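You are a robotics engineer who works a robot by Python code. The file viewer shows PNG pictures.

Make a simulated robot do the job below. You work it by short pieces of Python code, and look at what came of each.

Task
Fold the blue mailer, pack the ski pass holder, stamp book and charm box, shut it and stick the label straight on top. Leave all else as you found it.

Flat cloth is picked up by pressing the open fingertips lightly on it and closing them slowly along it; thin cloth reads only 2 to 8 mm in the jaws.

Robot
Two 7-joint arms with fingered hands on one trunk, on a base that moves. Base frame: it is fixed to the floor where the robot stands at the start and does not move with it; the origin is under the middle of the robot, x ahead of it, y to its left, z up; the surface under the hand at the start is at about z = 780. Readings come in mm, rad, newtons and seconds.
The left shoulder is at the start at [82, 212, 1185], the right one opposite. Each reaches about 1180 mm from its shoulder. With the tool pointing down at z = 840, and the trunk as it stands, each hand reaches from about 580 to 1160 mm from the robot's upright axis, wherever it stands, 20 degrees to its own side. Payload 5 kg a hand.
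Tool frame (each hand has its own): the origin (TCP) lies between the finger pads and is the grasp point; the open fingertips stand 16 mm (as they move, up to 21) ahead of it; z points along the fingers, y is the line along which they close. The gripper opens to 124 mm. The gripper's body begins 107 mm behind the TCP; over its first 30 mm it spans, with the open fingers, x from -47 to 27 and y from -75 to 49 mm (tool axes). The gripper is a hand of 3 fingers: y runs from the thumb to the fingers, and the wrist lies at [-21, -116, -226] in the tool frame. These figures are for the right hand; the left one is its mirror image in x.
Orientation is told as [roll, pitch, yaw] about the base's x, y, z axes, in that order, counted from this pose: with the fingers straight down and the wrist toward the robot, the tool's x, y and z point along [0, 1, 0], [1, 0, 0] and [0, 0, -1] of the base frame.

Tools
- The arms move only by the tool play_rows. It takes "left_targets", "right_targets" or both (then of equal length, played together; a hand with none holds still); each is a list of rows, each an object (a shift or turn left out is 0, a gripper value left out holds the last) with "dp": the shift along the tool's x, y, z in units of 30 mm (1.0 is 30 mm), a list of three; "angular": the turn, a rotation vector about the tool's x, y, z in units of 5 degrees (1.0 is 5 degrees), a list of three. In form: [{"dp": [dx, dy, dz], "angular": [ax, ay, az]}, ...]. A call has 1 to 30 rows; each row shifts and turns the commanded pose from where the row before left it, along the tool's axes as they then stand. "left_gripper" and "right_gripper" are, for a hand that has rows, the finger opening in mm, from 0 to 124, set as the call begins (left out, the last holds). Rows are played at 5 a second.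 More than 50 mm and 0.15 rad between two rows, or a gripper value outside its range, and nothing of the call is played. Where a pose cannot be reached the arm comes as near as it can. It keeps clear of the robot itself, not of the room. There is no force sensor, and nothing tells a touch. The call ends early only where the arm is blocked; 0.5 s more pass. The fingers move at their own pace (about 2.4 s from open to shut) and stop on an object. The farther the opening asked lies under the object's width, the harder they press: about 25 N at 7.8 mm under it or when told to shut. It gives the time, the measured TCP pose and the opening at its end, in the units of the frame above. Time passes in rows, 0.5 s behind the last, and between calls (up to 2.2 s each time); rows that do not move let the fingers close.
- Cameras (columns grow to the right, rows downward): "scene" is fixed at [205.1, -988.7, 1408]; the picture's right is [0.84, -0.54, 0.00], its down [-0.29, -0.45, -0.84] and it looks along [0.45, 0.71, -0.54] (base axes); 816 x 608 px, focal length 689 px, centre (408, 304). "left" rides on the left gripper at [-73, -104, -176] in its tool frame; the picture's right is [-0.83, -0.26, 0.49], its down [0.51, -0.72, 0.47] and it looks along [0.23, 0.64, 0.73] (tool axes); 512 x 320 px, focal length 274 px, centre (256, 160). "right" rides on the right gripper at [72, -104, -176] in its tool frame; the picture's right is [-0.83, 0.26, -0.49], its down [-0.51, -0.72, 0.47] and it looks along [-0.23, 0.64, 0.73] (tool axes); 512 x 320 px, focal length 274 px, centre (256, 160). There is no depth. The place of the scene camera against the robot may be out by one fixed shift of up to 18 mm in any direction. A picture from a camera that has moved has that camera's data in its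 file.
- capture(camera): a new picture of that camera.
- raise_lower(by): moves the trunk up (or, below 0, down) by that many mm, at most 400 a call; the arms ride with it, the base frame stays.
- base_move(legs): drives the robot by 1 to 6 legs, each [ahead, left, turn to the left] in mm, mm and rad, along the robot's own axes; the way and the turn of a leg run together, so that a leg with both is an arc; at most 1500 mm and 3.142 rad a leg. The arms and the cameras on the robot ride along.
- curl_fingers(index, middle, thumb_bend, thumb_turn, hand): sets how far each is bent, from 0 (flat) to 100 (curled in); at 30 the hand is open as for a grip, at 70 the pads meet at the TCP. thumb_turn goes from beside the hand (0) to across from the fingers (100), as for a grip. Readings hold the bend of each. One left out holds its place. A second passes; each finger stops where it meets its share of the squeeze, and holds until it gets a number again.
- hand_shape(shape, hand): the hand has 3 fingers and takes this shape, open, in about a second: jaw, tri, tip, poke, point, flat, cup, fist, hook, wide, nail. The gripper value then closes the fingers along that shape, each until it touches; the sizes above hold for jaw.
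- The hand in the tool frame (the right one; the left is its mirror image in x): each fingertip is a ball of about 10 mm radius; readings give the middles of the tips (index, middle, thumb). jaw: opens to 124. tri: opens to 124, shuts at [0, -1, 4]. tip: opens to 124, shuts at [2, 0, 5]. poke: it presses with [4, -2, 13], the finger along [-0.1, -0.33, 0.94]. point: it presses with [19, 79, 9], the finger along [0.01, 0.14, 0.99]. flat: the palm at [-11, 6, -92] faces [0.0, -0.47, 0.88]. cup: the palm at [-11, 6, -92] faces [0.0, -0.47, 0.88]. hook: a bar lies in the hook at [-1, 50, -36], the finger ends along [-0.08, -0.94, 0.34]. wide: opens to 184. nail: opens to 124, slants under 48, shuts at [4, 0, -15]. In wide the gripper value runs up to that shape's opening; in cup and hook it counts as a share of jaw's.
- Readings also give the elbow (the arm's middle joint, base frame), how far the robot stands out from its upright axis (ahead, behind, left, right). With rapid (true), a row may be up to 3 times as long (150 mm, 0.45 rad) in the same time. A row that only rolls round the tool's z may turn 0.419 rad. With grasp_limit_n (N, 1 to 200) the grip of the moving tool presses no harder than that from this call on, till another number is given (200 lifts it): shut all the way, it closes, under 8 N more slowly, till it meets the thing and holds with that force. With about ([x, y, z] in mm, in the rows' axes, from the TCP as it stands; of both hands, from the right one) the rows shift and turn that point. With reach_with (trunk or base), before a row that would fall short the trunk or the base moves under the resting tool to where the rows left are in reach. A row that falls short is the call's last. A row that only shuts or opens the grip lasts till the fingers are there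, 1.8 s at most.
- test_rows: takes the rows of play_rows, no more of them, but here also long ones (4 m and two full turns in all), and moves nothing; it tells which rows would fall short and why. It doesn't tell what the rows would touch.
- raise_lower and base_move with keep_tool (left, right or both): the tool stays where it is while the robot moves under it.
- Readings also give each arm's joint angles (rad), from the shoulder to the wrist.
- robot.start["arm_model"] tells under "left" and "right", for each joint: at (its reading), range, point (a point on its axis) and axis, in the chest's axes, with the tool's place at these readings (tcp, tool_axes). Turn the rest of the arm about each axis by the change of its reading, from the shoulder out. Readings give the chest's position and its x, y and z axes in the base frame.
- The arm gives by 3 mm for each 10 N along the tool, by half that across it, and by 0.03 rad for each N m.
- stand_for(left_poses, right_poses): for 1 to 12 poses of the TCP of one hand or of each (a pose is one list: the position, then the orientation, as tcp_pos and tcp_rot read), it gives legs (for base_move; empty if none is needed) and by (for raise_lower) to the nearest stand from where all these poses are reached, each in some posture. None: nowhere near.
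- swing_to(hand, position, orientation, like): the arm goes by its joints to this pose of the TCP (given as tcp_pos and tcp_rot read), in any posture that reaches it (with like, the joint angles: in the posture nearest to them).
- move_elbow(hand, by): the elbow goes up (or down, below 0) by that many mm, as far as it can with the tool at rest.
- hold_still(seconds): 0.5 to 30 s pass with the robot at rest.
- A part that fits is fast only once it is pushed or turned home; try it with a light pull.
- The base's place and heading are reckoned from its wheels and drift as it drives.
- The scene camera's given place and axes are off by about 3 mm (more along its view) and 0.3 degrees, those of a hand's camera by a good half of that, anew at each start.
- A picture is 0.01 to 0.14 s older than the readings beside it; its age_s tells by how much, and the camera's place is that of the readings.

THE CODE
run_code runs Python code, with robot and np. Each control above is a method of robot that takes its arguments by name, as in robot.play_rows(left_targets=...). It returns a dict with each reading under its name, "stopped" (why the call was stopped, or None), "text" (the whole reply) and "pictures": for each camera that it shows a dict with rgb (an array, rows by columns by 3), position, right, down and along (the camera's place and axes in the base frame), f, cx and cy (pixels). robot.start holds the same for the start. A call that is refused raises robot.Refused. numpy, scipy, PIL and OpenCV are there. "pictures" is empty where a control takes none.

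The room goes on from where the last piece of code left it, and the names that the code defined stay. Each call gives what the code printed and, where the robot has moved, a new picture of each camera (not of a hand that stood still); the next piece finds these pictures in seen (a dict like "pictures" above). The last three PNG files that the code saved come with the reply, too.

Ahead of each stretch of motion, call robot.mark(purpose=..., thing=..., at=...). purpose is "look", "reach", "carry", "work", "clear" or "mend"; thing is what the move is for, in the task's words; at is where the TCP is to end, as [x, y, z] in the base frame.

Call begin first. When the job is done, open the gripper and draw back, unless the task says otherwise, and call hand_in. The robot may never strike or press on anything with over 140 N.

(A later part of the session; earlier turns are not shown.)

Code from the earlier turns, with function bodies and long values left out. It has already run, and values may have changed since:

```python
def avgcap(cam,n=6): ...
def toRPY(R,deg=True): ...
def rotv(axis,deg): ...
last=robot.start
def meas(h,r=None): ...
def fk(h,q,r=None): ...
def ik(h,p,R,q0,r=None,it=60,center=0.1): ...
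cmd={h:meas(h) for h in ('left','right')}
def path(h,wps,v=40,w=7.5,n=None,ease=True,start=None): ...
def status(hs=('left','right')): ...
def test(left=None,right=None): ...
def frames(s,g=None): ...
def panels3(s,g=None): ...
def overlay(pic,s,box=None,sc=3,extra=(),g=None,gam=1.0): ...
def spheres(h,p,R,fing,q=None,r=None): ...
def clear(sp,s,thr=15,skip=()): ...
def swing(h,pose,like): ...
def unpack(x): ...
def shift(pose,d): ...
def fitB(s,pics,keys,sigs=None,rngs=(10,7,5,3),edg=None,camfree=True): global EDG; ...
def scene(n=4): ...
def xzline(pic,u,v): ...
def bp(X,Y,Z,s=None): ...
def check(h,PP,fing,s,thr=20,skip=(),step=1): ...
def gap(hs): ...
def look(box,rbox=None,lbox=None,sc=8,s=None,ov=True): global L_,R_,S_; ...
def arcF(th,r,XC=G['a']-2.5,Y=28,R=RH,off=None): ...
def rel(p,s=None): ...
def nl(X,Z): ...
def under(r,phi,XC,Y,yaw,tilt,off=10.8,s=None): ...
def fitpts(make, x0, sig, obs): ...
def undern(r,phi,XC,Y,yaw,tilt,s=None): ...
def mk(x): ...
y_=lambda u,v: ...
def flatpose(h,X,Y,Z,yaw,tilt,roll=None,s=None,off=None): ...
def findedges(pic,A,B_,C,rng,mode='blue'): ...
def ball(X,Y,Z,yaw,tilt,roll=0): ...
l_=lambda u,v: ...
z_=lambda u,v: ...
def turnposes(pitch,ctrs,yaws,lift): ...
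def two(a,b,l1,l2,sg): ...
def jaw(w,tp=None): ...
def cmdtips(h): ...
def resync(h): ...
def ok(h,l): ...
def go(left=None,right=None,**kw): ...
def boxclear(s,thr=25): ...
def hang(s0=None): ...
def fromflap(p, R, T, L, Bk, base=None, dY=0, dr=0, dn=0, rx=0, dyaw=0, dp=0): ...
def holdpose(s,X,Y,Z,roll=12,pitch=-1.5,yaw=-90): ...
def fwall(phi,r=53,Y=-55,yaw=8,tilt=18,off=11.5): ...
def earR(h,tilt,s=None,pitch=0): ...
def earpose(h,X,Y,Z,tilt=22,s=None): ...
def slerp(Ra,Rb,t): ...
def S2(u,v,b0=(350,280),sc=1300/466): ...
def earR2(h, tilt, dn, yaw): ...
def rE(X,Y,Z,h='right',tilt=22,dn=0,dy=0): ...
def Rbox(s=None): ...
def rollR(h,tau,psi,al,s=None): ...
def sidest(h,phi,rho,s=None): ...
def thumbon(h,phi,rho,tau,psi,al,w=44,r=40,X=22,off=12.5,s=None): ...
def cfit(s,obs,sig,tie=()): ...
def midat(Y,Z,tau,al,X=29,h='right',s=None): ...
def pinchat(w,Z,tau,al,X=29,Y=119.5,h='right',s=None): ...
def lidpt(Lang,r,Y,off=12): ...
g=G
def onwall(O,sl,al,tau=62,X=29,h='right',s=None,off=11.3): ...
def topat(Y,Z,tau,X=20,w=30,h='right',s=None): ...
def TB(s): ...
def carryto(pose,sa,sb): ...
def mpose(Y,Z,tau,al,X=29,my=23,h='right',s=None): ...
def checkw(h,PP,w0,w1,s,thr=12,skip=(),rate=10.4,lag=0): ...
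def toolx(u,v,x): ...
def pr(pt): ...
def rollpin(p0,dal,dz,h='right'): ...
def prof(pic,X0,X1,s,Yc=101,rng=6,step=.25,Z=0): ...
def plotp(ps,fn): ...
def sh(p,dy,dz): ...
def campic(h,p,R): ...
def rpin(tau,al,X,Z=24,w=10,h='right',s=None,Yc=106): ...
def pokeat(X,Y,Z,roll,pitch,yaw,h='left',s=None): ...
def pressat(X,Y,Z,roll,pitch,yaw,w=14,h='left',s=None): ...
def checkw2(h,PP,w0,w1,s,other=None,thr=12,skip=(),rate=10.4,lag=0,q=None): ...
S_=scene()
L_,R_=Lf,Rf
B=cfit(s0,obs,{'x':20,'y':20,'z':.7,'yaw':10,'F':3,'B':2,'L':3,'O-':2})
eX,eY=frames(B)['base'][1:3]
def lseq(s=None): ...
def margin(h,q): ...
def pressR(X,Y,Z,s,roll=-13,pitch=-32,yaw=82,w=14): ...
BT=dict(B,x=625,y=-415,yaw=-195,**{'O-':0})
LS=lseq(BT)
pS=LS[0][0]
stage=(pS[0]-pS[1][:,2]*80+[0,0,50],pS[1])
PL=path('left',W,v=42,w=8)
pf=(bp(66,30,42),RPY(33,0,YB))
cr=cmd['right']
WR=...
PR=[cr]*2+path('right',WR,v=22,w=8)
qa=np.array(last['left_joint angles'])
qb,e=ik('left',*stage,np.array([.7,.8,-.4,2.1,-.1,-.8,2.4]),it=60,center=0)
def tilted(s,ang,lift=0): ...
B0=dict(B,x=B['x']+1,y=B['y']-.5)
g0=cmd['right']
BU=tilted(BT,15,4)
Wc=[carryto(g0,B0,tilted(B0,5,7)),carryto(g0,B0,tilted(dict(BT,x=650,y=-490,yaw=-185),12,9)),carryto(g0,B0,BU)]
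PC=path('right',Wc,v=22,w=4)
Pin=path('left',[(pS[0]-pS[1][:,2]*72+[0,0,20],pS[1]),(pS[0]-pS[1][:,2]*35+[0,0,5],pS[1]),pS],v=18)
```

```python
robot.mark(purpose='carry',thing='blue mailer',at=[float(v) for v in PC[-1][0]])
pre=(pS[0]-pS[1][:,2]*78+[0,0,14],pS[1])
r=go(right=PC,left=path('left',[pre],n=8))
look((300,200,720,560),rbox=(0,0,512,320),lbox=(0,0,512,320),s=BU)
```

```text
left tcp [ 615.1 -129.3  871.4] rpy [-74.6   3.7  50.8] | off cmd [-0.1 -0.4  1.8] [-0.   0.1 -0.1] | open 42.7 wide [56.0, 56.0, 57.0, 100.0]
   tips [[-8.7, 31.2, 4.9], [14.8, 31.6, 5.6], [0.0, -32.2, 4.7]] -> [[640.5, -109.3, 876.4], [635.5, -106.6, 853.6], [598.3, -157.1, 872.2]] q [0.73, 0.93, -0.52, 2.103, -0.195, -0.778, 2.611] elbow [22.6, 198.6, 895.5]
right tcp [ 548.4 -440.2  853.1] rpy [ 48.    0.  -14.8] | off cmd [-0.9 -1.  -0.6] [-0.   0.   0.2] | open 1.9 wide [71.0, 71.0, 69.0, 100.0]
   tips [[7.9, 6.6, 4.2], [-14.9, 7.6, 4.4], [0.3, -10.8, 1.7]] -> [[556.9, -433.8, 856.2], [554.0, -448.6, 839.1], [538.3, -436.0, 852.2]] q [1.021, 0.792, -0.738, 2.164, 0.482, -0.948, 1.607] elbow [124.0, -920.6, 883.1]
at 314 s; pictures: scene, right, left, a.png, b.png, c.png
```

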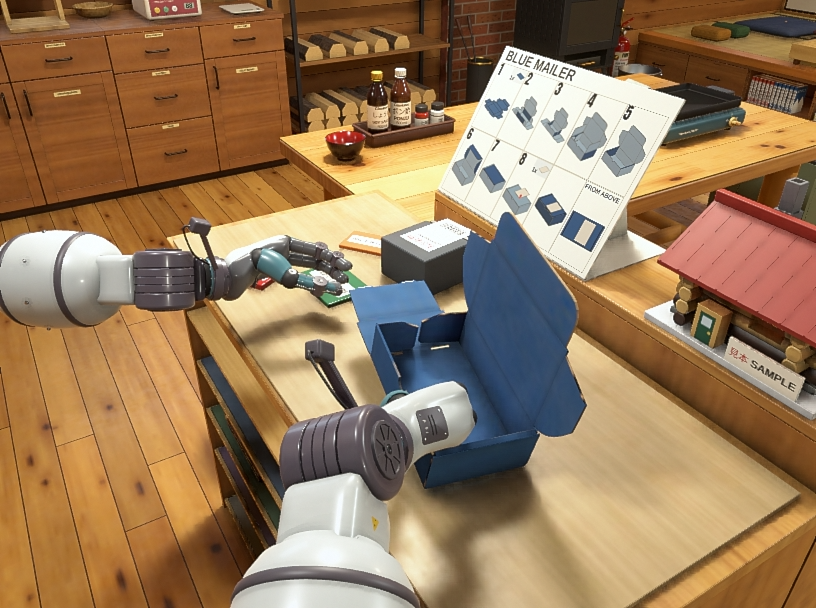

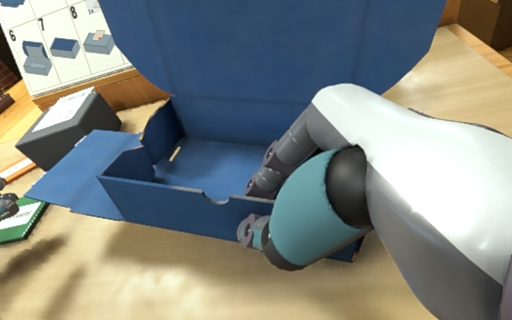

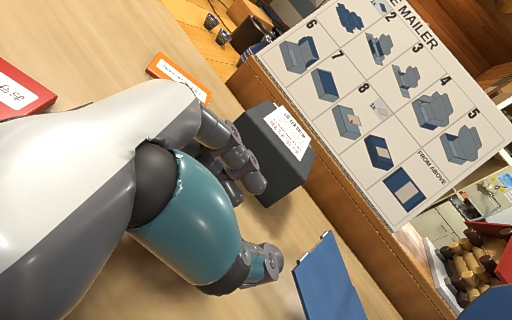

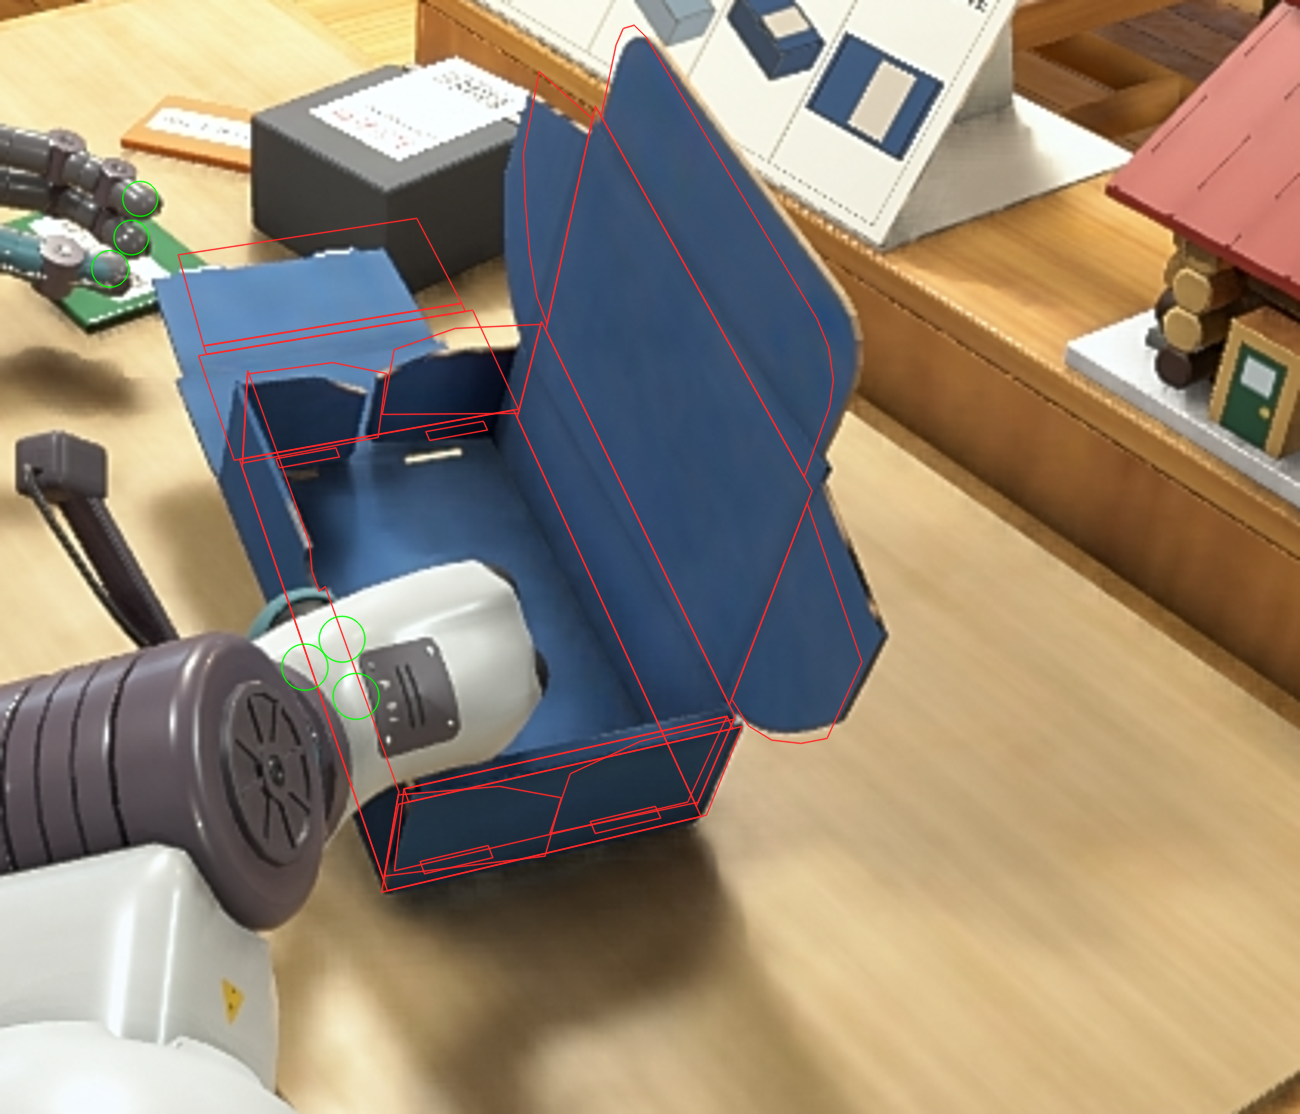

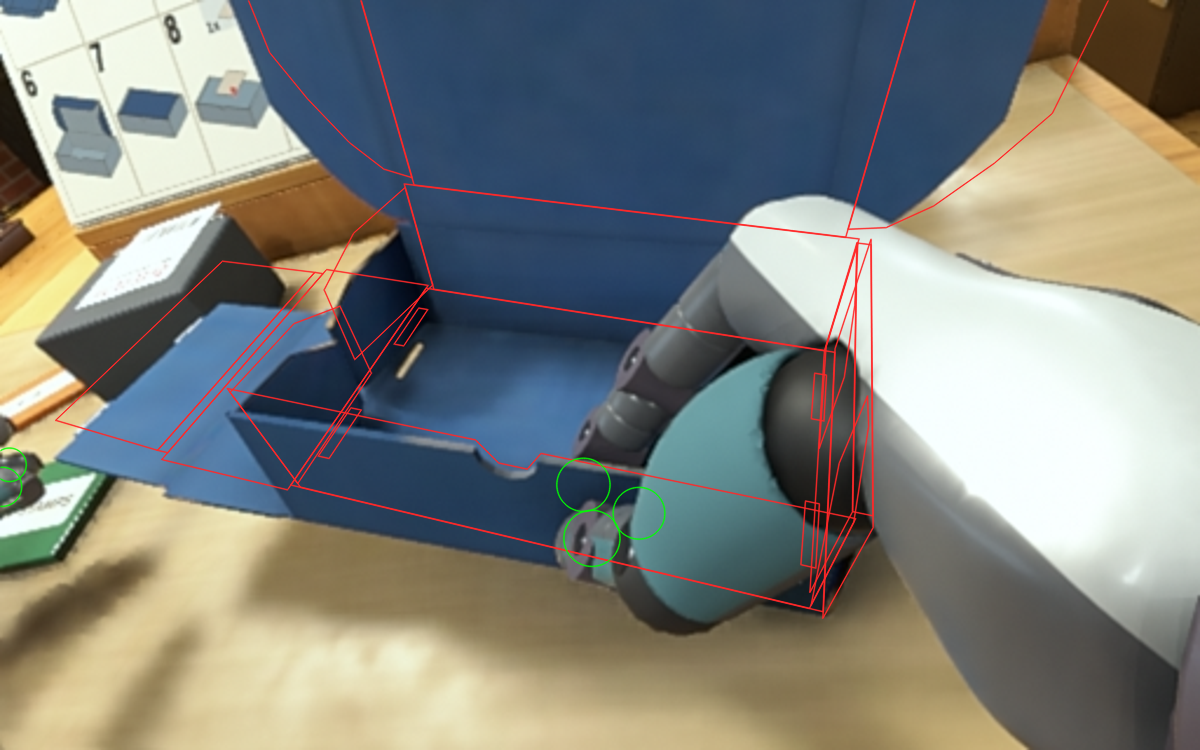

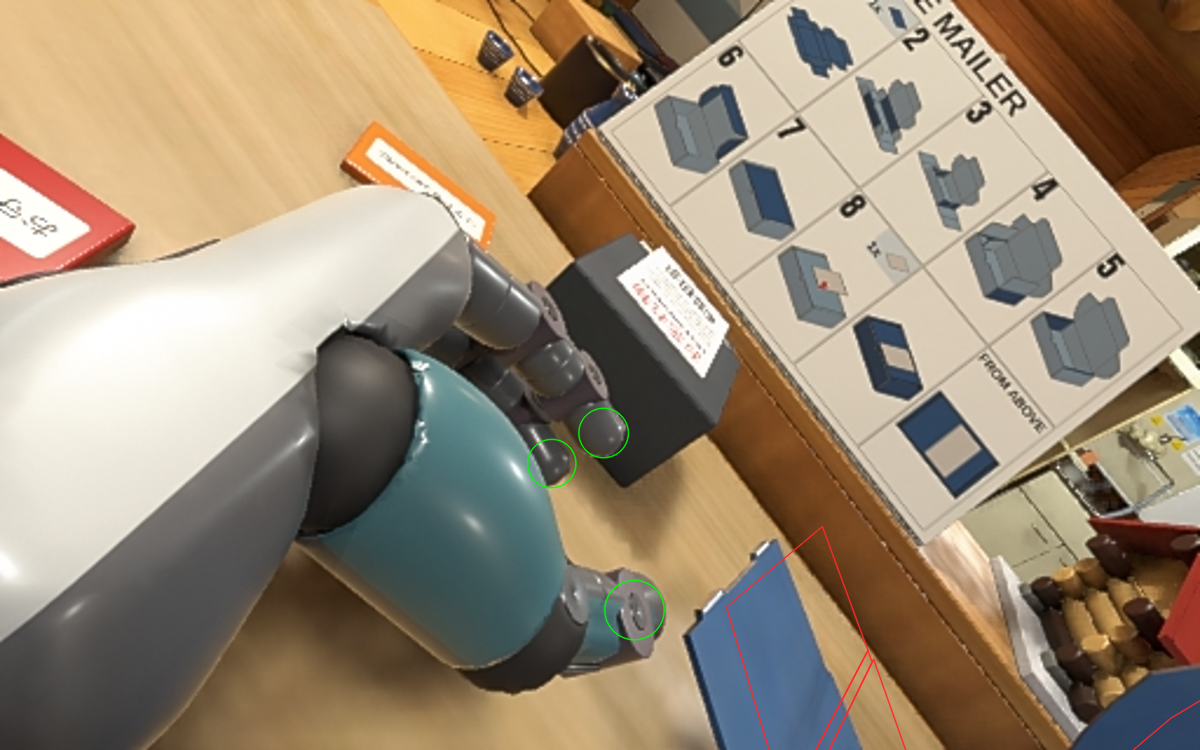

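```python
Ldisp2=L_
sc=1300/420
obs=[(S_,(300,200),sc,[('I-',g['hi'],g['si1'],155,282),('I-',g['hi'],-g['si1'],383,251),('O-',g['ho'],g['so'],177,379),('F',g['hf'],-g['bw'],238,384),('W+',g['wl'],g['w2'],886,633),('W-',g['wl'],g['w2'],528,97),('O+',g['ho'],-g['so'],742,724),('O+',0,-g['so'],701,817),('O+',0,g['so'],386,888),('L',g['ld'],g['lw'],829,467)]),
(R_,(0,0),1200/512,[('I-',g['hi'],g['si1'],56,459),('I-',g['hi'],-g['si1'],218,305),('F',g['hf'],-g['bw'],230,413),('F',0,-g['bw'],291,517),('B',g['hb'],-g['bw'],398,226)]),
(L_,(0,0),1200/512,[('I-',g['hi'],g['si1'],686,636),('I-',g['hi'],-g['si1'],776,542)])]
s7=cfit(BU,obs,{'x':20,'y':20,'z':20,'yaw':10,'rx':10,'ry':10,'F':3,'B':3,'L':4,'O-':4})
s7,_=fitB(s7,[S_,R_],['FE-','BE-'],rngs=(6,4))
print(np.array(panels3(s7)['I-']).round(),np.array(panels3(s7)['base']).round(),rel(meas('right')[0],s7),rel(g0[0],B0))
overlay(S_,s7,(300,200,720,560),3).save('a.png')
```

```text
{'x': 619.7, 'y': -416.3, 'z': 813.3, 'yaw': -191.7, 'rx': -11.6, 'ry': -4.3, 'F': 89.2, 'B': 91.5, 'L': -2.9, 'O-': 2.9} err [1.4 0.6 0.3 0.3 1.3 0.7 0.7 1.6 2.2 0.5 1.7 2.  0.4 4.9 0.7 0.6 1.7]
fit [76, 35] rms 0.67 {'FE-': 90.0, 'BE-': 79.7}
[[ 721. -259.  848.]
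 [ 731. -201.  864.]
 [ 611. -176.  873.]
 [ 595. -233.  858.]] [[ 707. -325.  830.]
 [ 579. -299.  840.]
 [ 532. -507.  796.]
 [ 660. -534.  787.]] [67.7 30.  41.7] [66.9 29.3 42. ]
at 314 s; pictures: a.png
```

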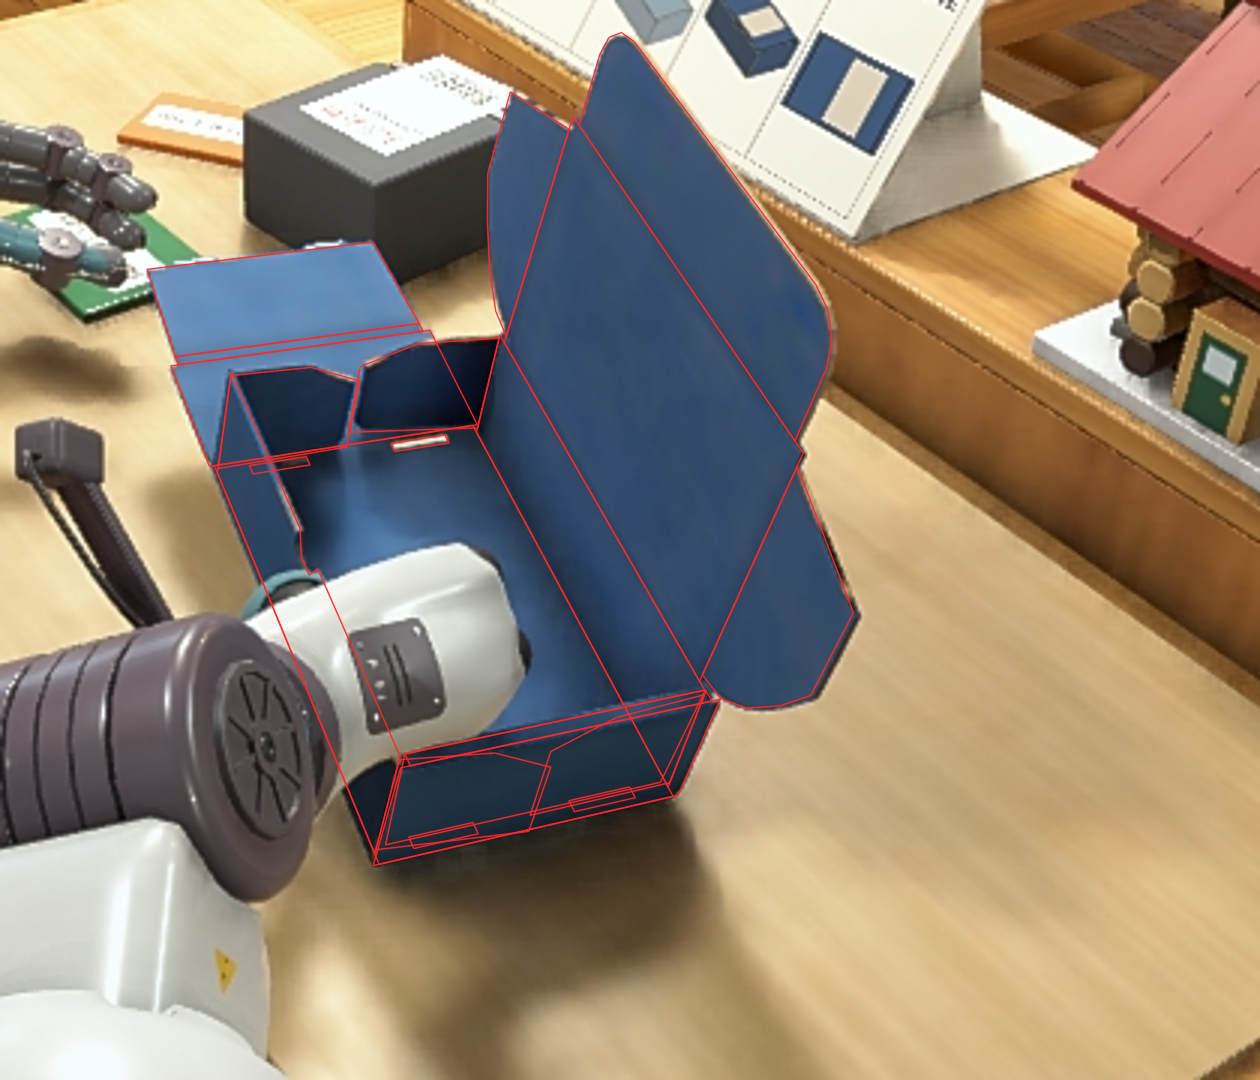

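```python
Pin=path('left',[(pS[0]-pS[1][:,2]*60+[0,0,-1],pS[1]),(pS[0]-pS[1][:,2]*28+[0,0,-3],pS[1]),pS],v=16)
checkw2('left',Pin,44,44,s7,thr=12)
gF=carryto(g0,B0,BT);gF=(gF[0]+[0,0,-2.5],rotv([0,0,1],-2)@gF[1]);print(gF[0],toRPY(gF[1]))
mid=carryto(g0,B0,tilted(BT,7,-1));mid=(mid[0],rotv([0,0,1],-1)@mid[1])
PD=path('right',[mid,gF],v=6,w=3,start=cmd['right']);print(len(Pin),len(PD))
```

```text
0 [ 618.4 -131.6  862.8] 44 0.0 {('thumb', 'I-'): 11.5} 
1 [ 625.8 -137.8  852.2] 44 0.0 {('thumb', 'I-'): 11.1} 
3 [ 646.1 -154.9  841.2] 44 0.0 {('thumb', 'I-'): 11.6} 
4 [ 656.9 -164.   838. ] 44 0.0 {('thumb', 'I-'): 7.8} 
5 [ 667.8 -173.1  835.6] 44 0.0 {('thumb', 'I-'): 2.0} 
6 [ 672.8 -177.3  834.9] 44 0.0 {('thumb', 'I-'): -0.7} 
[ 552.8 -426.   827.8] [ 33.   0. -17.]
7 7
at 314 s; pictures: none, as the robot has not moved
```

```python
robot.mark(purpose='work',thing='blue mailer left side wall',at=[float(v) for v in pS[0]])
r=go(left=Pin,right=[cmd['right']]*6+PD)
B=sidest('left',32,0,BT)
look((300,200,720,560),rbox=(0,0,512,320),lbox=(0,0,512,320))
```

```text
left tcp [ 670.7 -176.5  834.5] rpy [-74.7   3.8  50.9] | off cmd [-2.1  0.8 -0.4] [-0.2  0.1 -0.1] | open 44.1 wide [56.0, 56.0, 56.0, 100.0]
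   tips [[-8.7, 31.2, 4.9], [14.8, 31.6, 5.6], [0.3, -33.0, 4.1]] -> [[696.1, -156.4, 839.5], [691.1, -153.8, 816.7], [652.9, -204.6, 835.3]] q [0.843, 0.763, -0.609, 1.943, -0.25, -0.763, 2.553] elbow [71.7, 139.7, 850.9]
right tcp [ 553.9 -425.8  828.5] rpy [ 33.3   0.1 -16.6] | off cmd [1.1 0.2 0.7] [0.3 0.  0.4] | open 1.8 wide [71.0, 71.0, 69.0, 100.0]
   tips [[7.2, 5.5, 3.6], [-15.1, 7.5, 3.9], [-1.2, -10.6, 2.1]] -> [[561.5, -419.7, 829.4], [558.1, -438.0, 816.9], [543.8, -422.6, 826.1]] q [1.14, 0.696, -0.843, 2.14, 0.415, -1.257, 1.548] elbow [170.9, -887.4, 882.6]
at 317 s; pictures: scene, right, left, a.png, b.png, c.png
```

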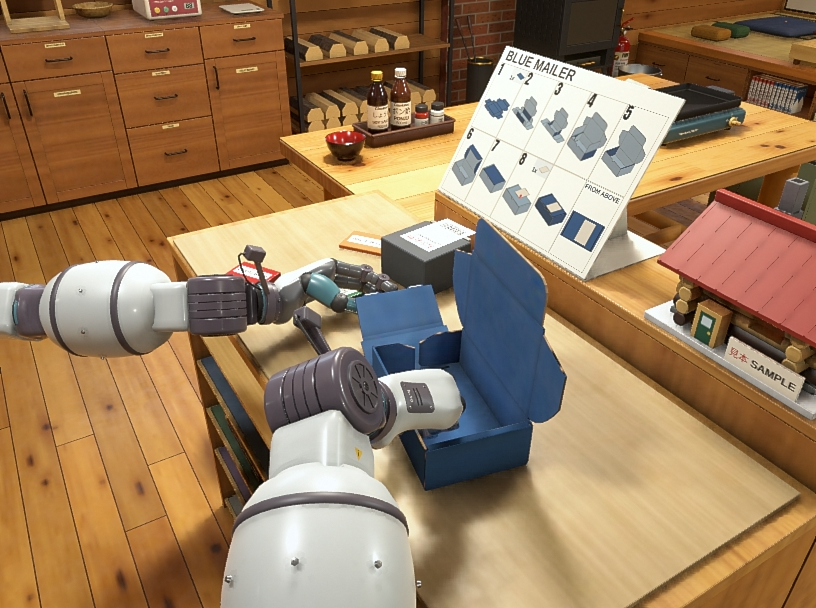

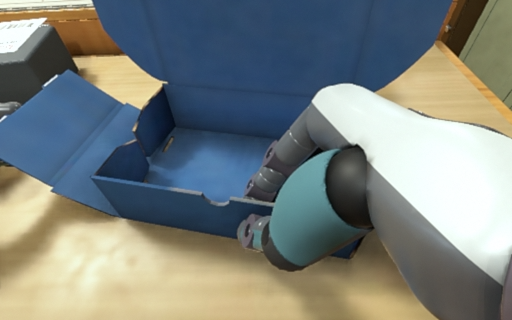

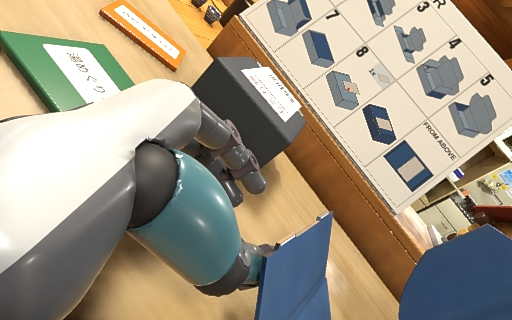

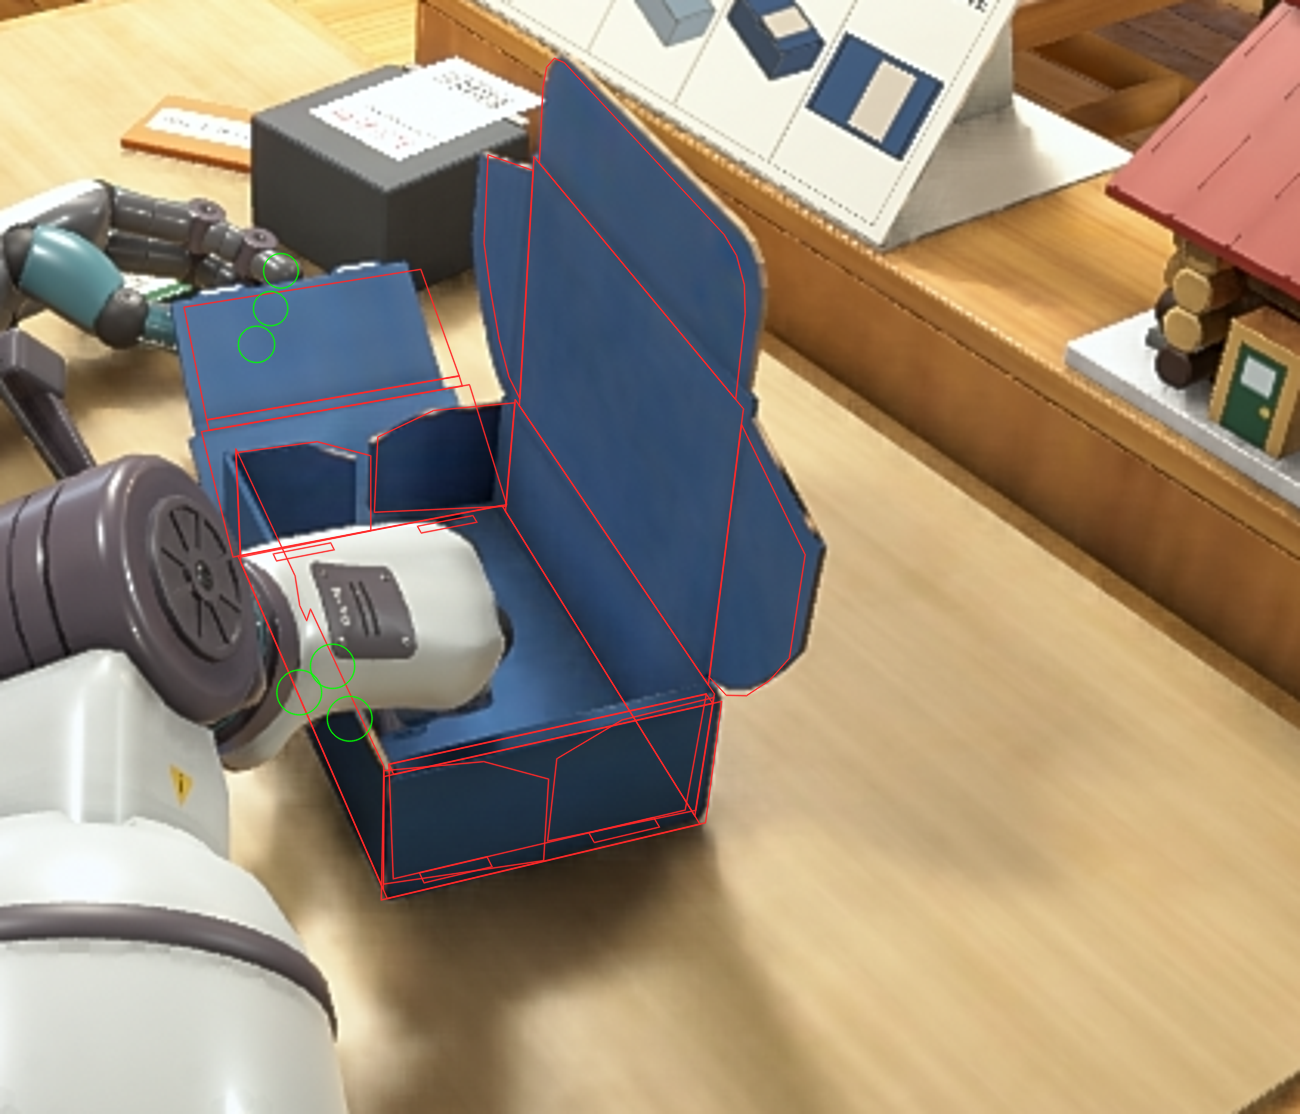

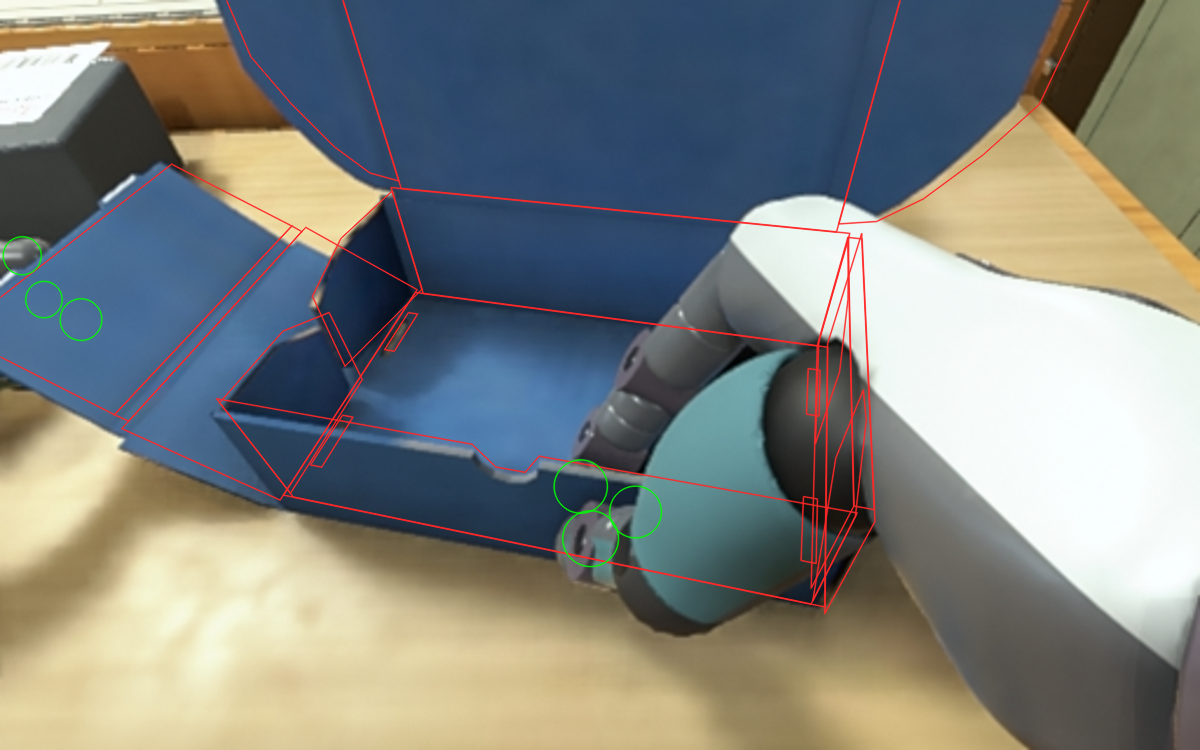

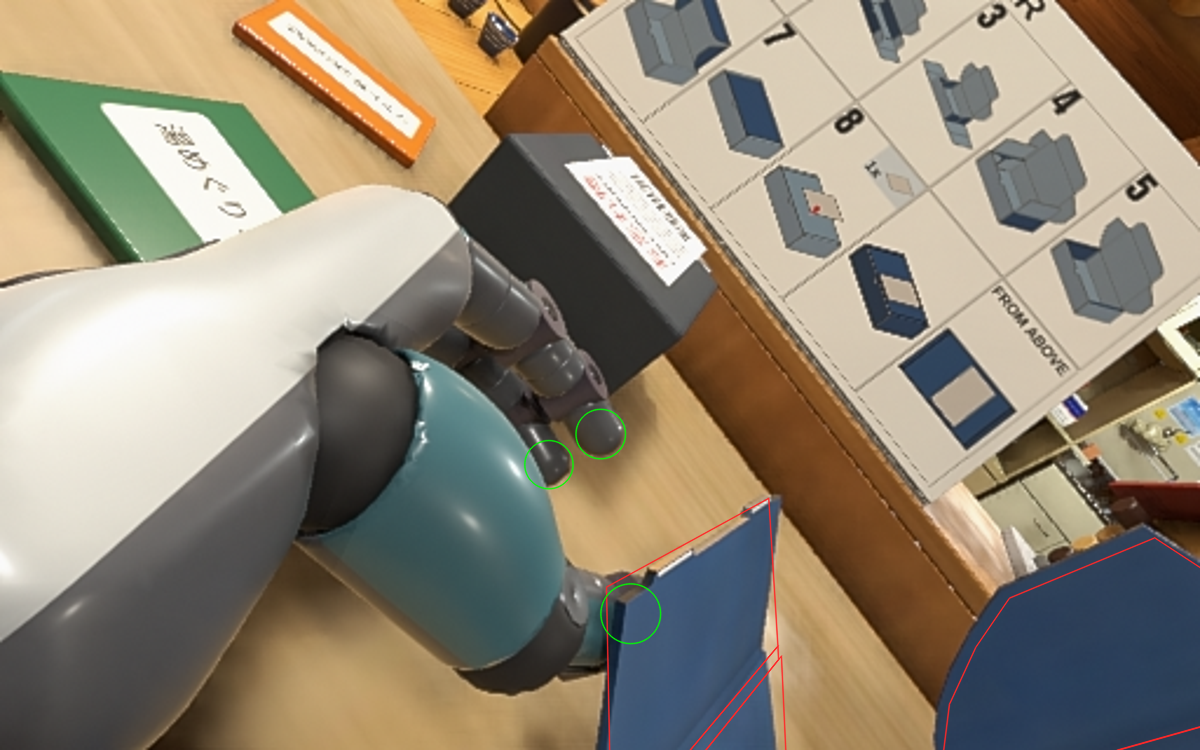

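```python
Litems=L_;Sitems=S_
obs=[(S_,(300,200),sc,[('I-',g['hi'],g['si1'],174,304),('I-',g['hi'],-g['si1'],406,264),('O-',g['ho'],g['so'],189,438),('F',g['hf'],-g['bw'],225,455),('W+',g['wl'],g['w2'],825,546),('W-',g['wl'],g['w2'],480,153),('O+',g['ho'],-g['so'],721,695),('O+',0,-g['so'],704,822),('O+',0,g['so'],385,897),('O+',g['ho'],g['so'],386,772),('L',g['ld'],g['lw'],755,402)]),
(R_,(0,0),1200/512,[('I-',g['hi'],-g['si1'],161,164),('F',g['hf'],-g['bw'],214,413),('F',0,-g['bw'],288,508),('B',g['hb'],-g['bw'],387,193),('O-',g['ho'],g['so'],118,446)]),
(L_,(0,0),1200/512,[('I-',g['hi'],g['si1'],617,600),('I-',g['hi'],-g['si1'],777,497)])]
s8=cfit(B,obs,{'x':20,'y':20,'z':2,'yaw':10,'rx':2,'ry':2,'F':3,'B':3,'L':4,'O-':10,'R-':10},tie=[('I-','R-')])
B=dict(s8,z=788.3,rx=0,ry=0);YB=B['yaw']+180;eX,eY=frames(B)['base'][1:3]
LS=lseq(B)
PP=path('left',[LS[1][0],LS[2][0]],v=14,w=5);print(len(PP));test(left=PP)
gF2=(cmd['right'][0]+[0,0,-3],cmd['right'][1])
r=go(left=PP,right=path('right',[gF2],n=2))
look((300,200,720,560),rbox=(0,0,512,320),lbox=(200,60,512,320),s=sidest('left',60,28))
```

```text
{'x': 624.4, 'y': -412.5, 'z': 786.7, 'yaw': -193.6, 'rx': 0.3, 'ry': -0.2, 'F': 88.9, 'B': 86.6, 'L': 2.4, 'O-': 31.0, 'R-': 5.5} err [0.4 1.5 0.5 0.7 2.  1.9 0.7 1.1 1.2 1.7 0.3 0.7 2.4 0.1 1.4 1.7 1.6 1.2]
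7
left 7 every row is in reach
left fingertips at the last pose, as now bent (base frame): [[679.0, -203.0, 880.0], [667.0, -200.0, 859.0], [637.0, -252.0, 889.0]]
left tcp [ 653.2 -223.7  883.5] rpy [-63.4  14.6  53.5] | off cmd [-0.3 -0.   1.6] [ 0.  -0.3 -0. ] | open 45.2 wide [56.0, 56.0, 55.0, 100.0]
   tips [[-8.7, 31.2, 4.9], [14.8, 31.6, 5.6], [0.2, -32.7, 2.6]] -> [[678.6, -203.2, 881.0], [667.7, -201.3, 860.3], [636.0, -250.7, 890.4]] q [1.044, 0.768, -0.688, 2.077, 0.159, -1.157, 2.402] elbow [133.3, 139.4, 881.5]
right tcp [ 553.7 -426.1  828.1] rpy [ 33.2   0.1 -16.7] | off cmd [ 0.9 -0.1  3.3] [0.2 0.  0.3] | open 1.9 wide [71.0, 71.0, 69.0, 100.0]
   tips [[7.2, 5.5, 3.6], [-15.1, 7.5, 3.9], [0.4, -10.4, 2.8]] -> [[561.3, -420.0, 829.0], [557.9, -438.3, 816.6], [544.3, -421.3, 826.0]] q [1.138, 0.696, -0.843, 2.14, 0.412, -1.255, 1.548] elbow [171.1, -887.0, 879.0]
at 319 s; pictures: scene, left, a.png, b.png, c.png
```

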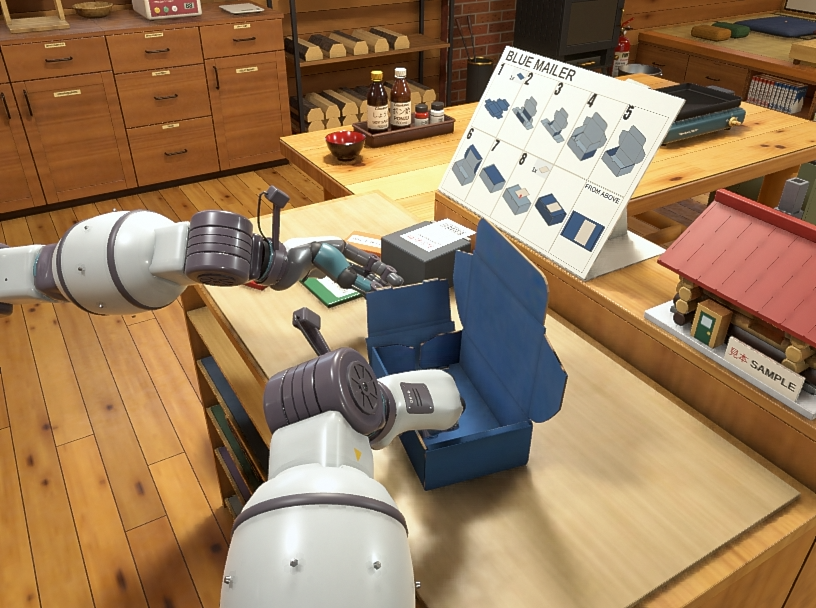

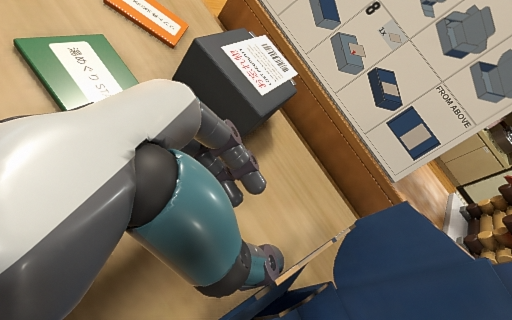

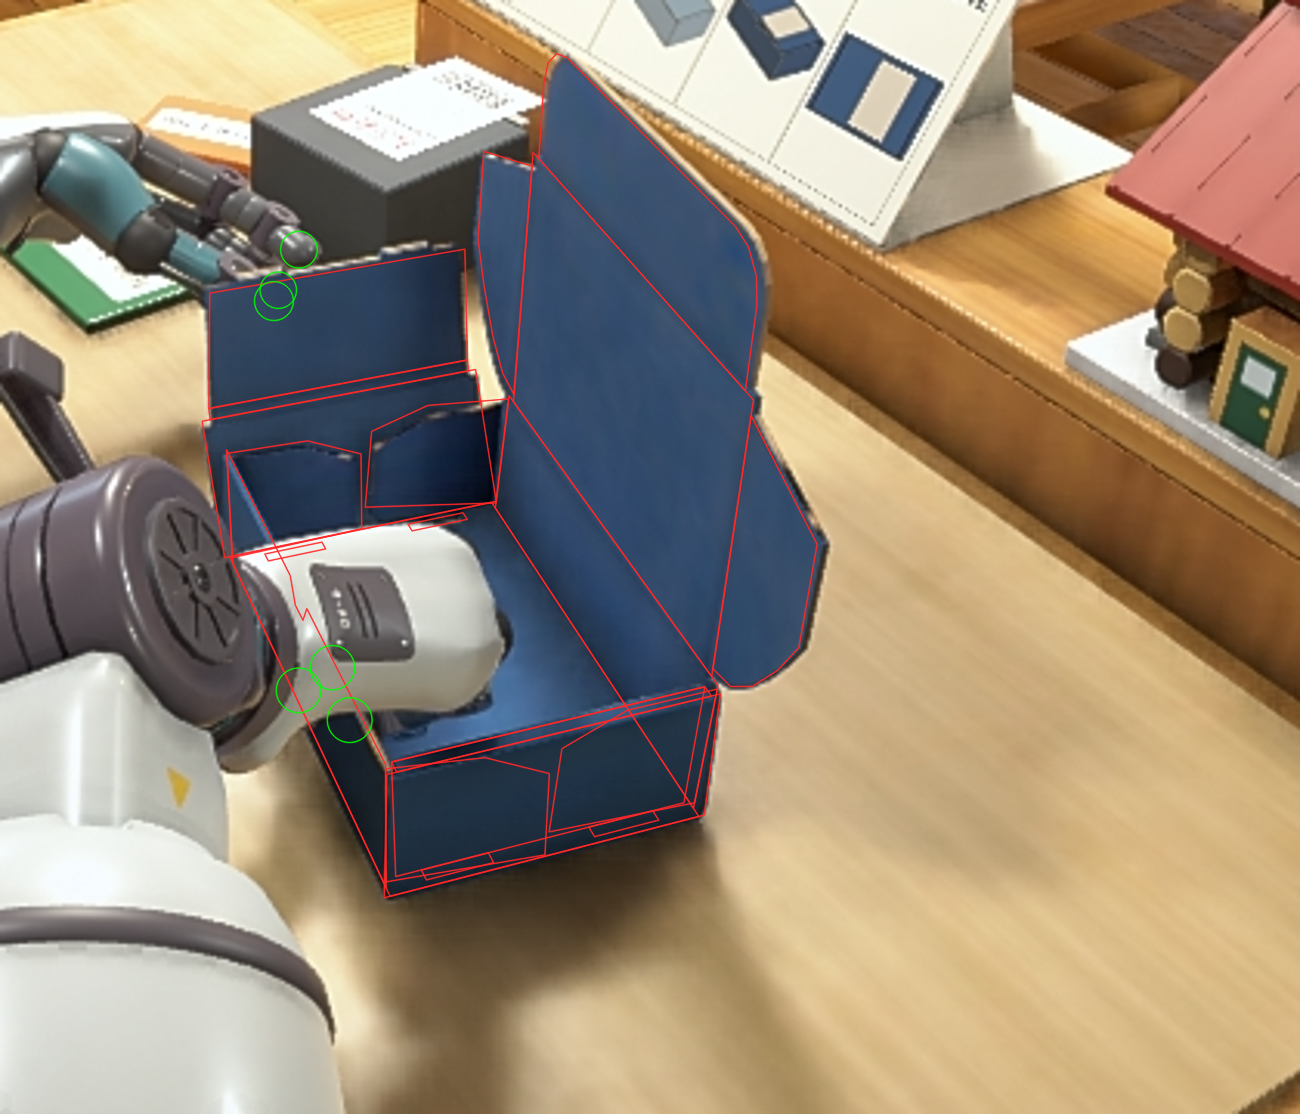

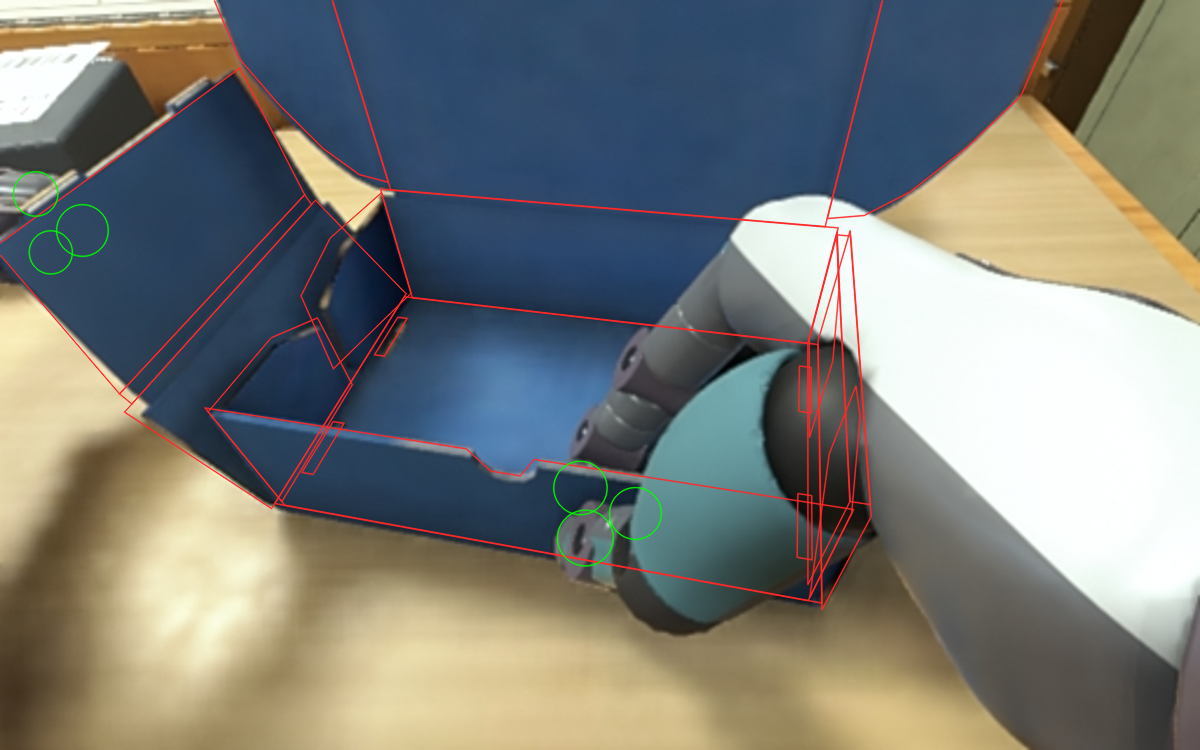

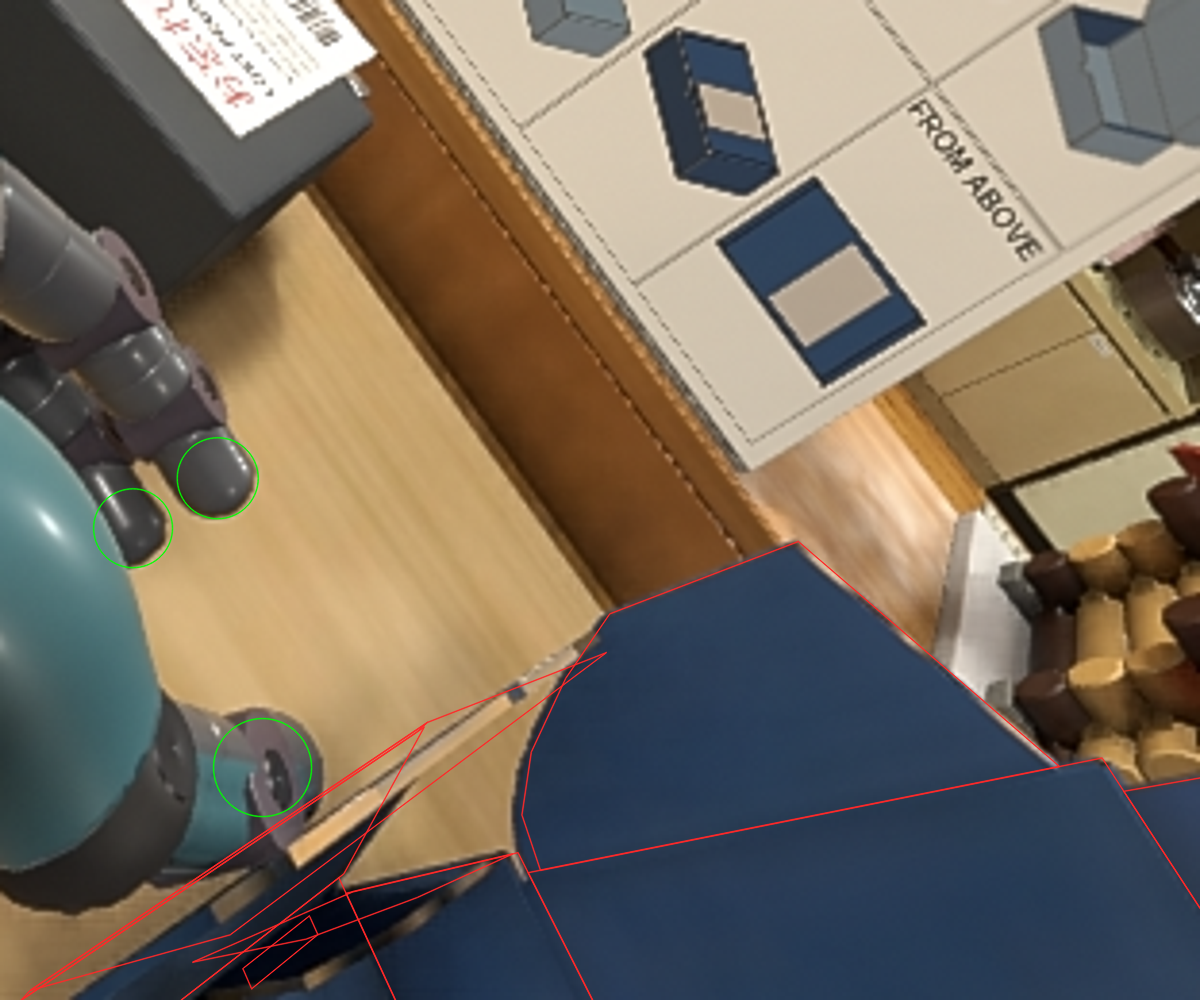

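```python
Ldisp3=avgcap('left',6)
PP=path('left',[LS[3][0]],v=9,w=4);print(len(PP))
r=go(left=PP);status(['right'])
look((300,200,720,560),rbox=(0,0,300,220),lbox=(150,100,462,320),s=sidest('left',78,36))
```

```text
5
left tcp [ 644.3 -255.9  890.7] rpy [-54.4  19.3  57.2] | off cmd [ 0.5 -0.1 -0.1] [-0.3  0.2 -0.1] | open 45.0 wide [56.0, 56.0, 55.0, 100.0]
   tips [[-8.7, 31.2, 4.9], [14.8, 31.6, 5.6], [0.2, -32.7, 2.6]] -> [[668.6, -234.9, 884.4], [654.3, -232.9, 865.8], [629.0, -283.4, 899.9]] q [1.154, 0.696, -0.723, 2.082, 0.3, -1.403, 2.354] elbow [179.3, 114.7, 889.1]
right tcp [ 553.7 -426.1  828. ] rpy [ 33.2   0.1 -16.7] | off cmd [ 0.9 -0.1  3.2] [0.2 0.  0.3] | open 1.9 wide [71.0, 71.0, 69.0, 100.0]
   tips [[7.2, 5.5, 3.6], [-15.1, 7.5, 3.9], [0.4, -10.4, 2.8]] -> [[561.3, -420.0, 828.9], [557.9, -438.3, 816.5], [544.3, -421.3, 825.9]] q [1.14, 0.696, -0.841, 2.14, 0.412, -1.257, 1.548] elbow [171.1, -887.0, 879.0]
at 320 s; pictures: scene, left, a.png, b.png, c.png
```

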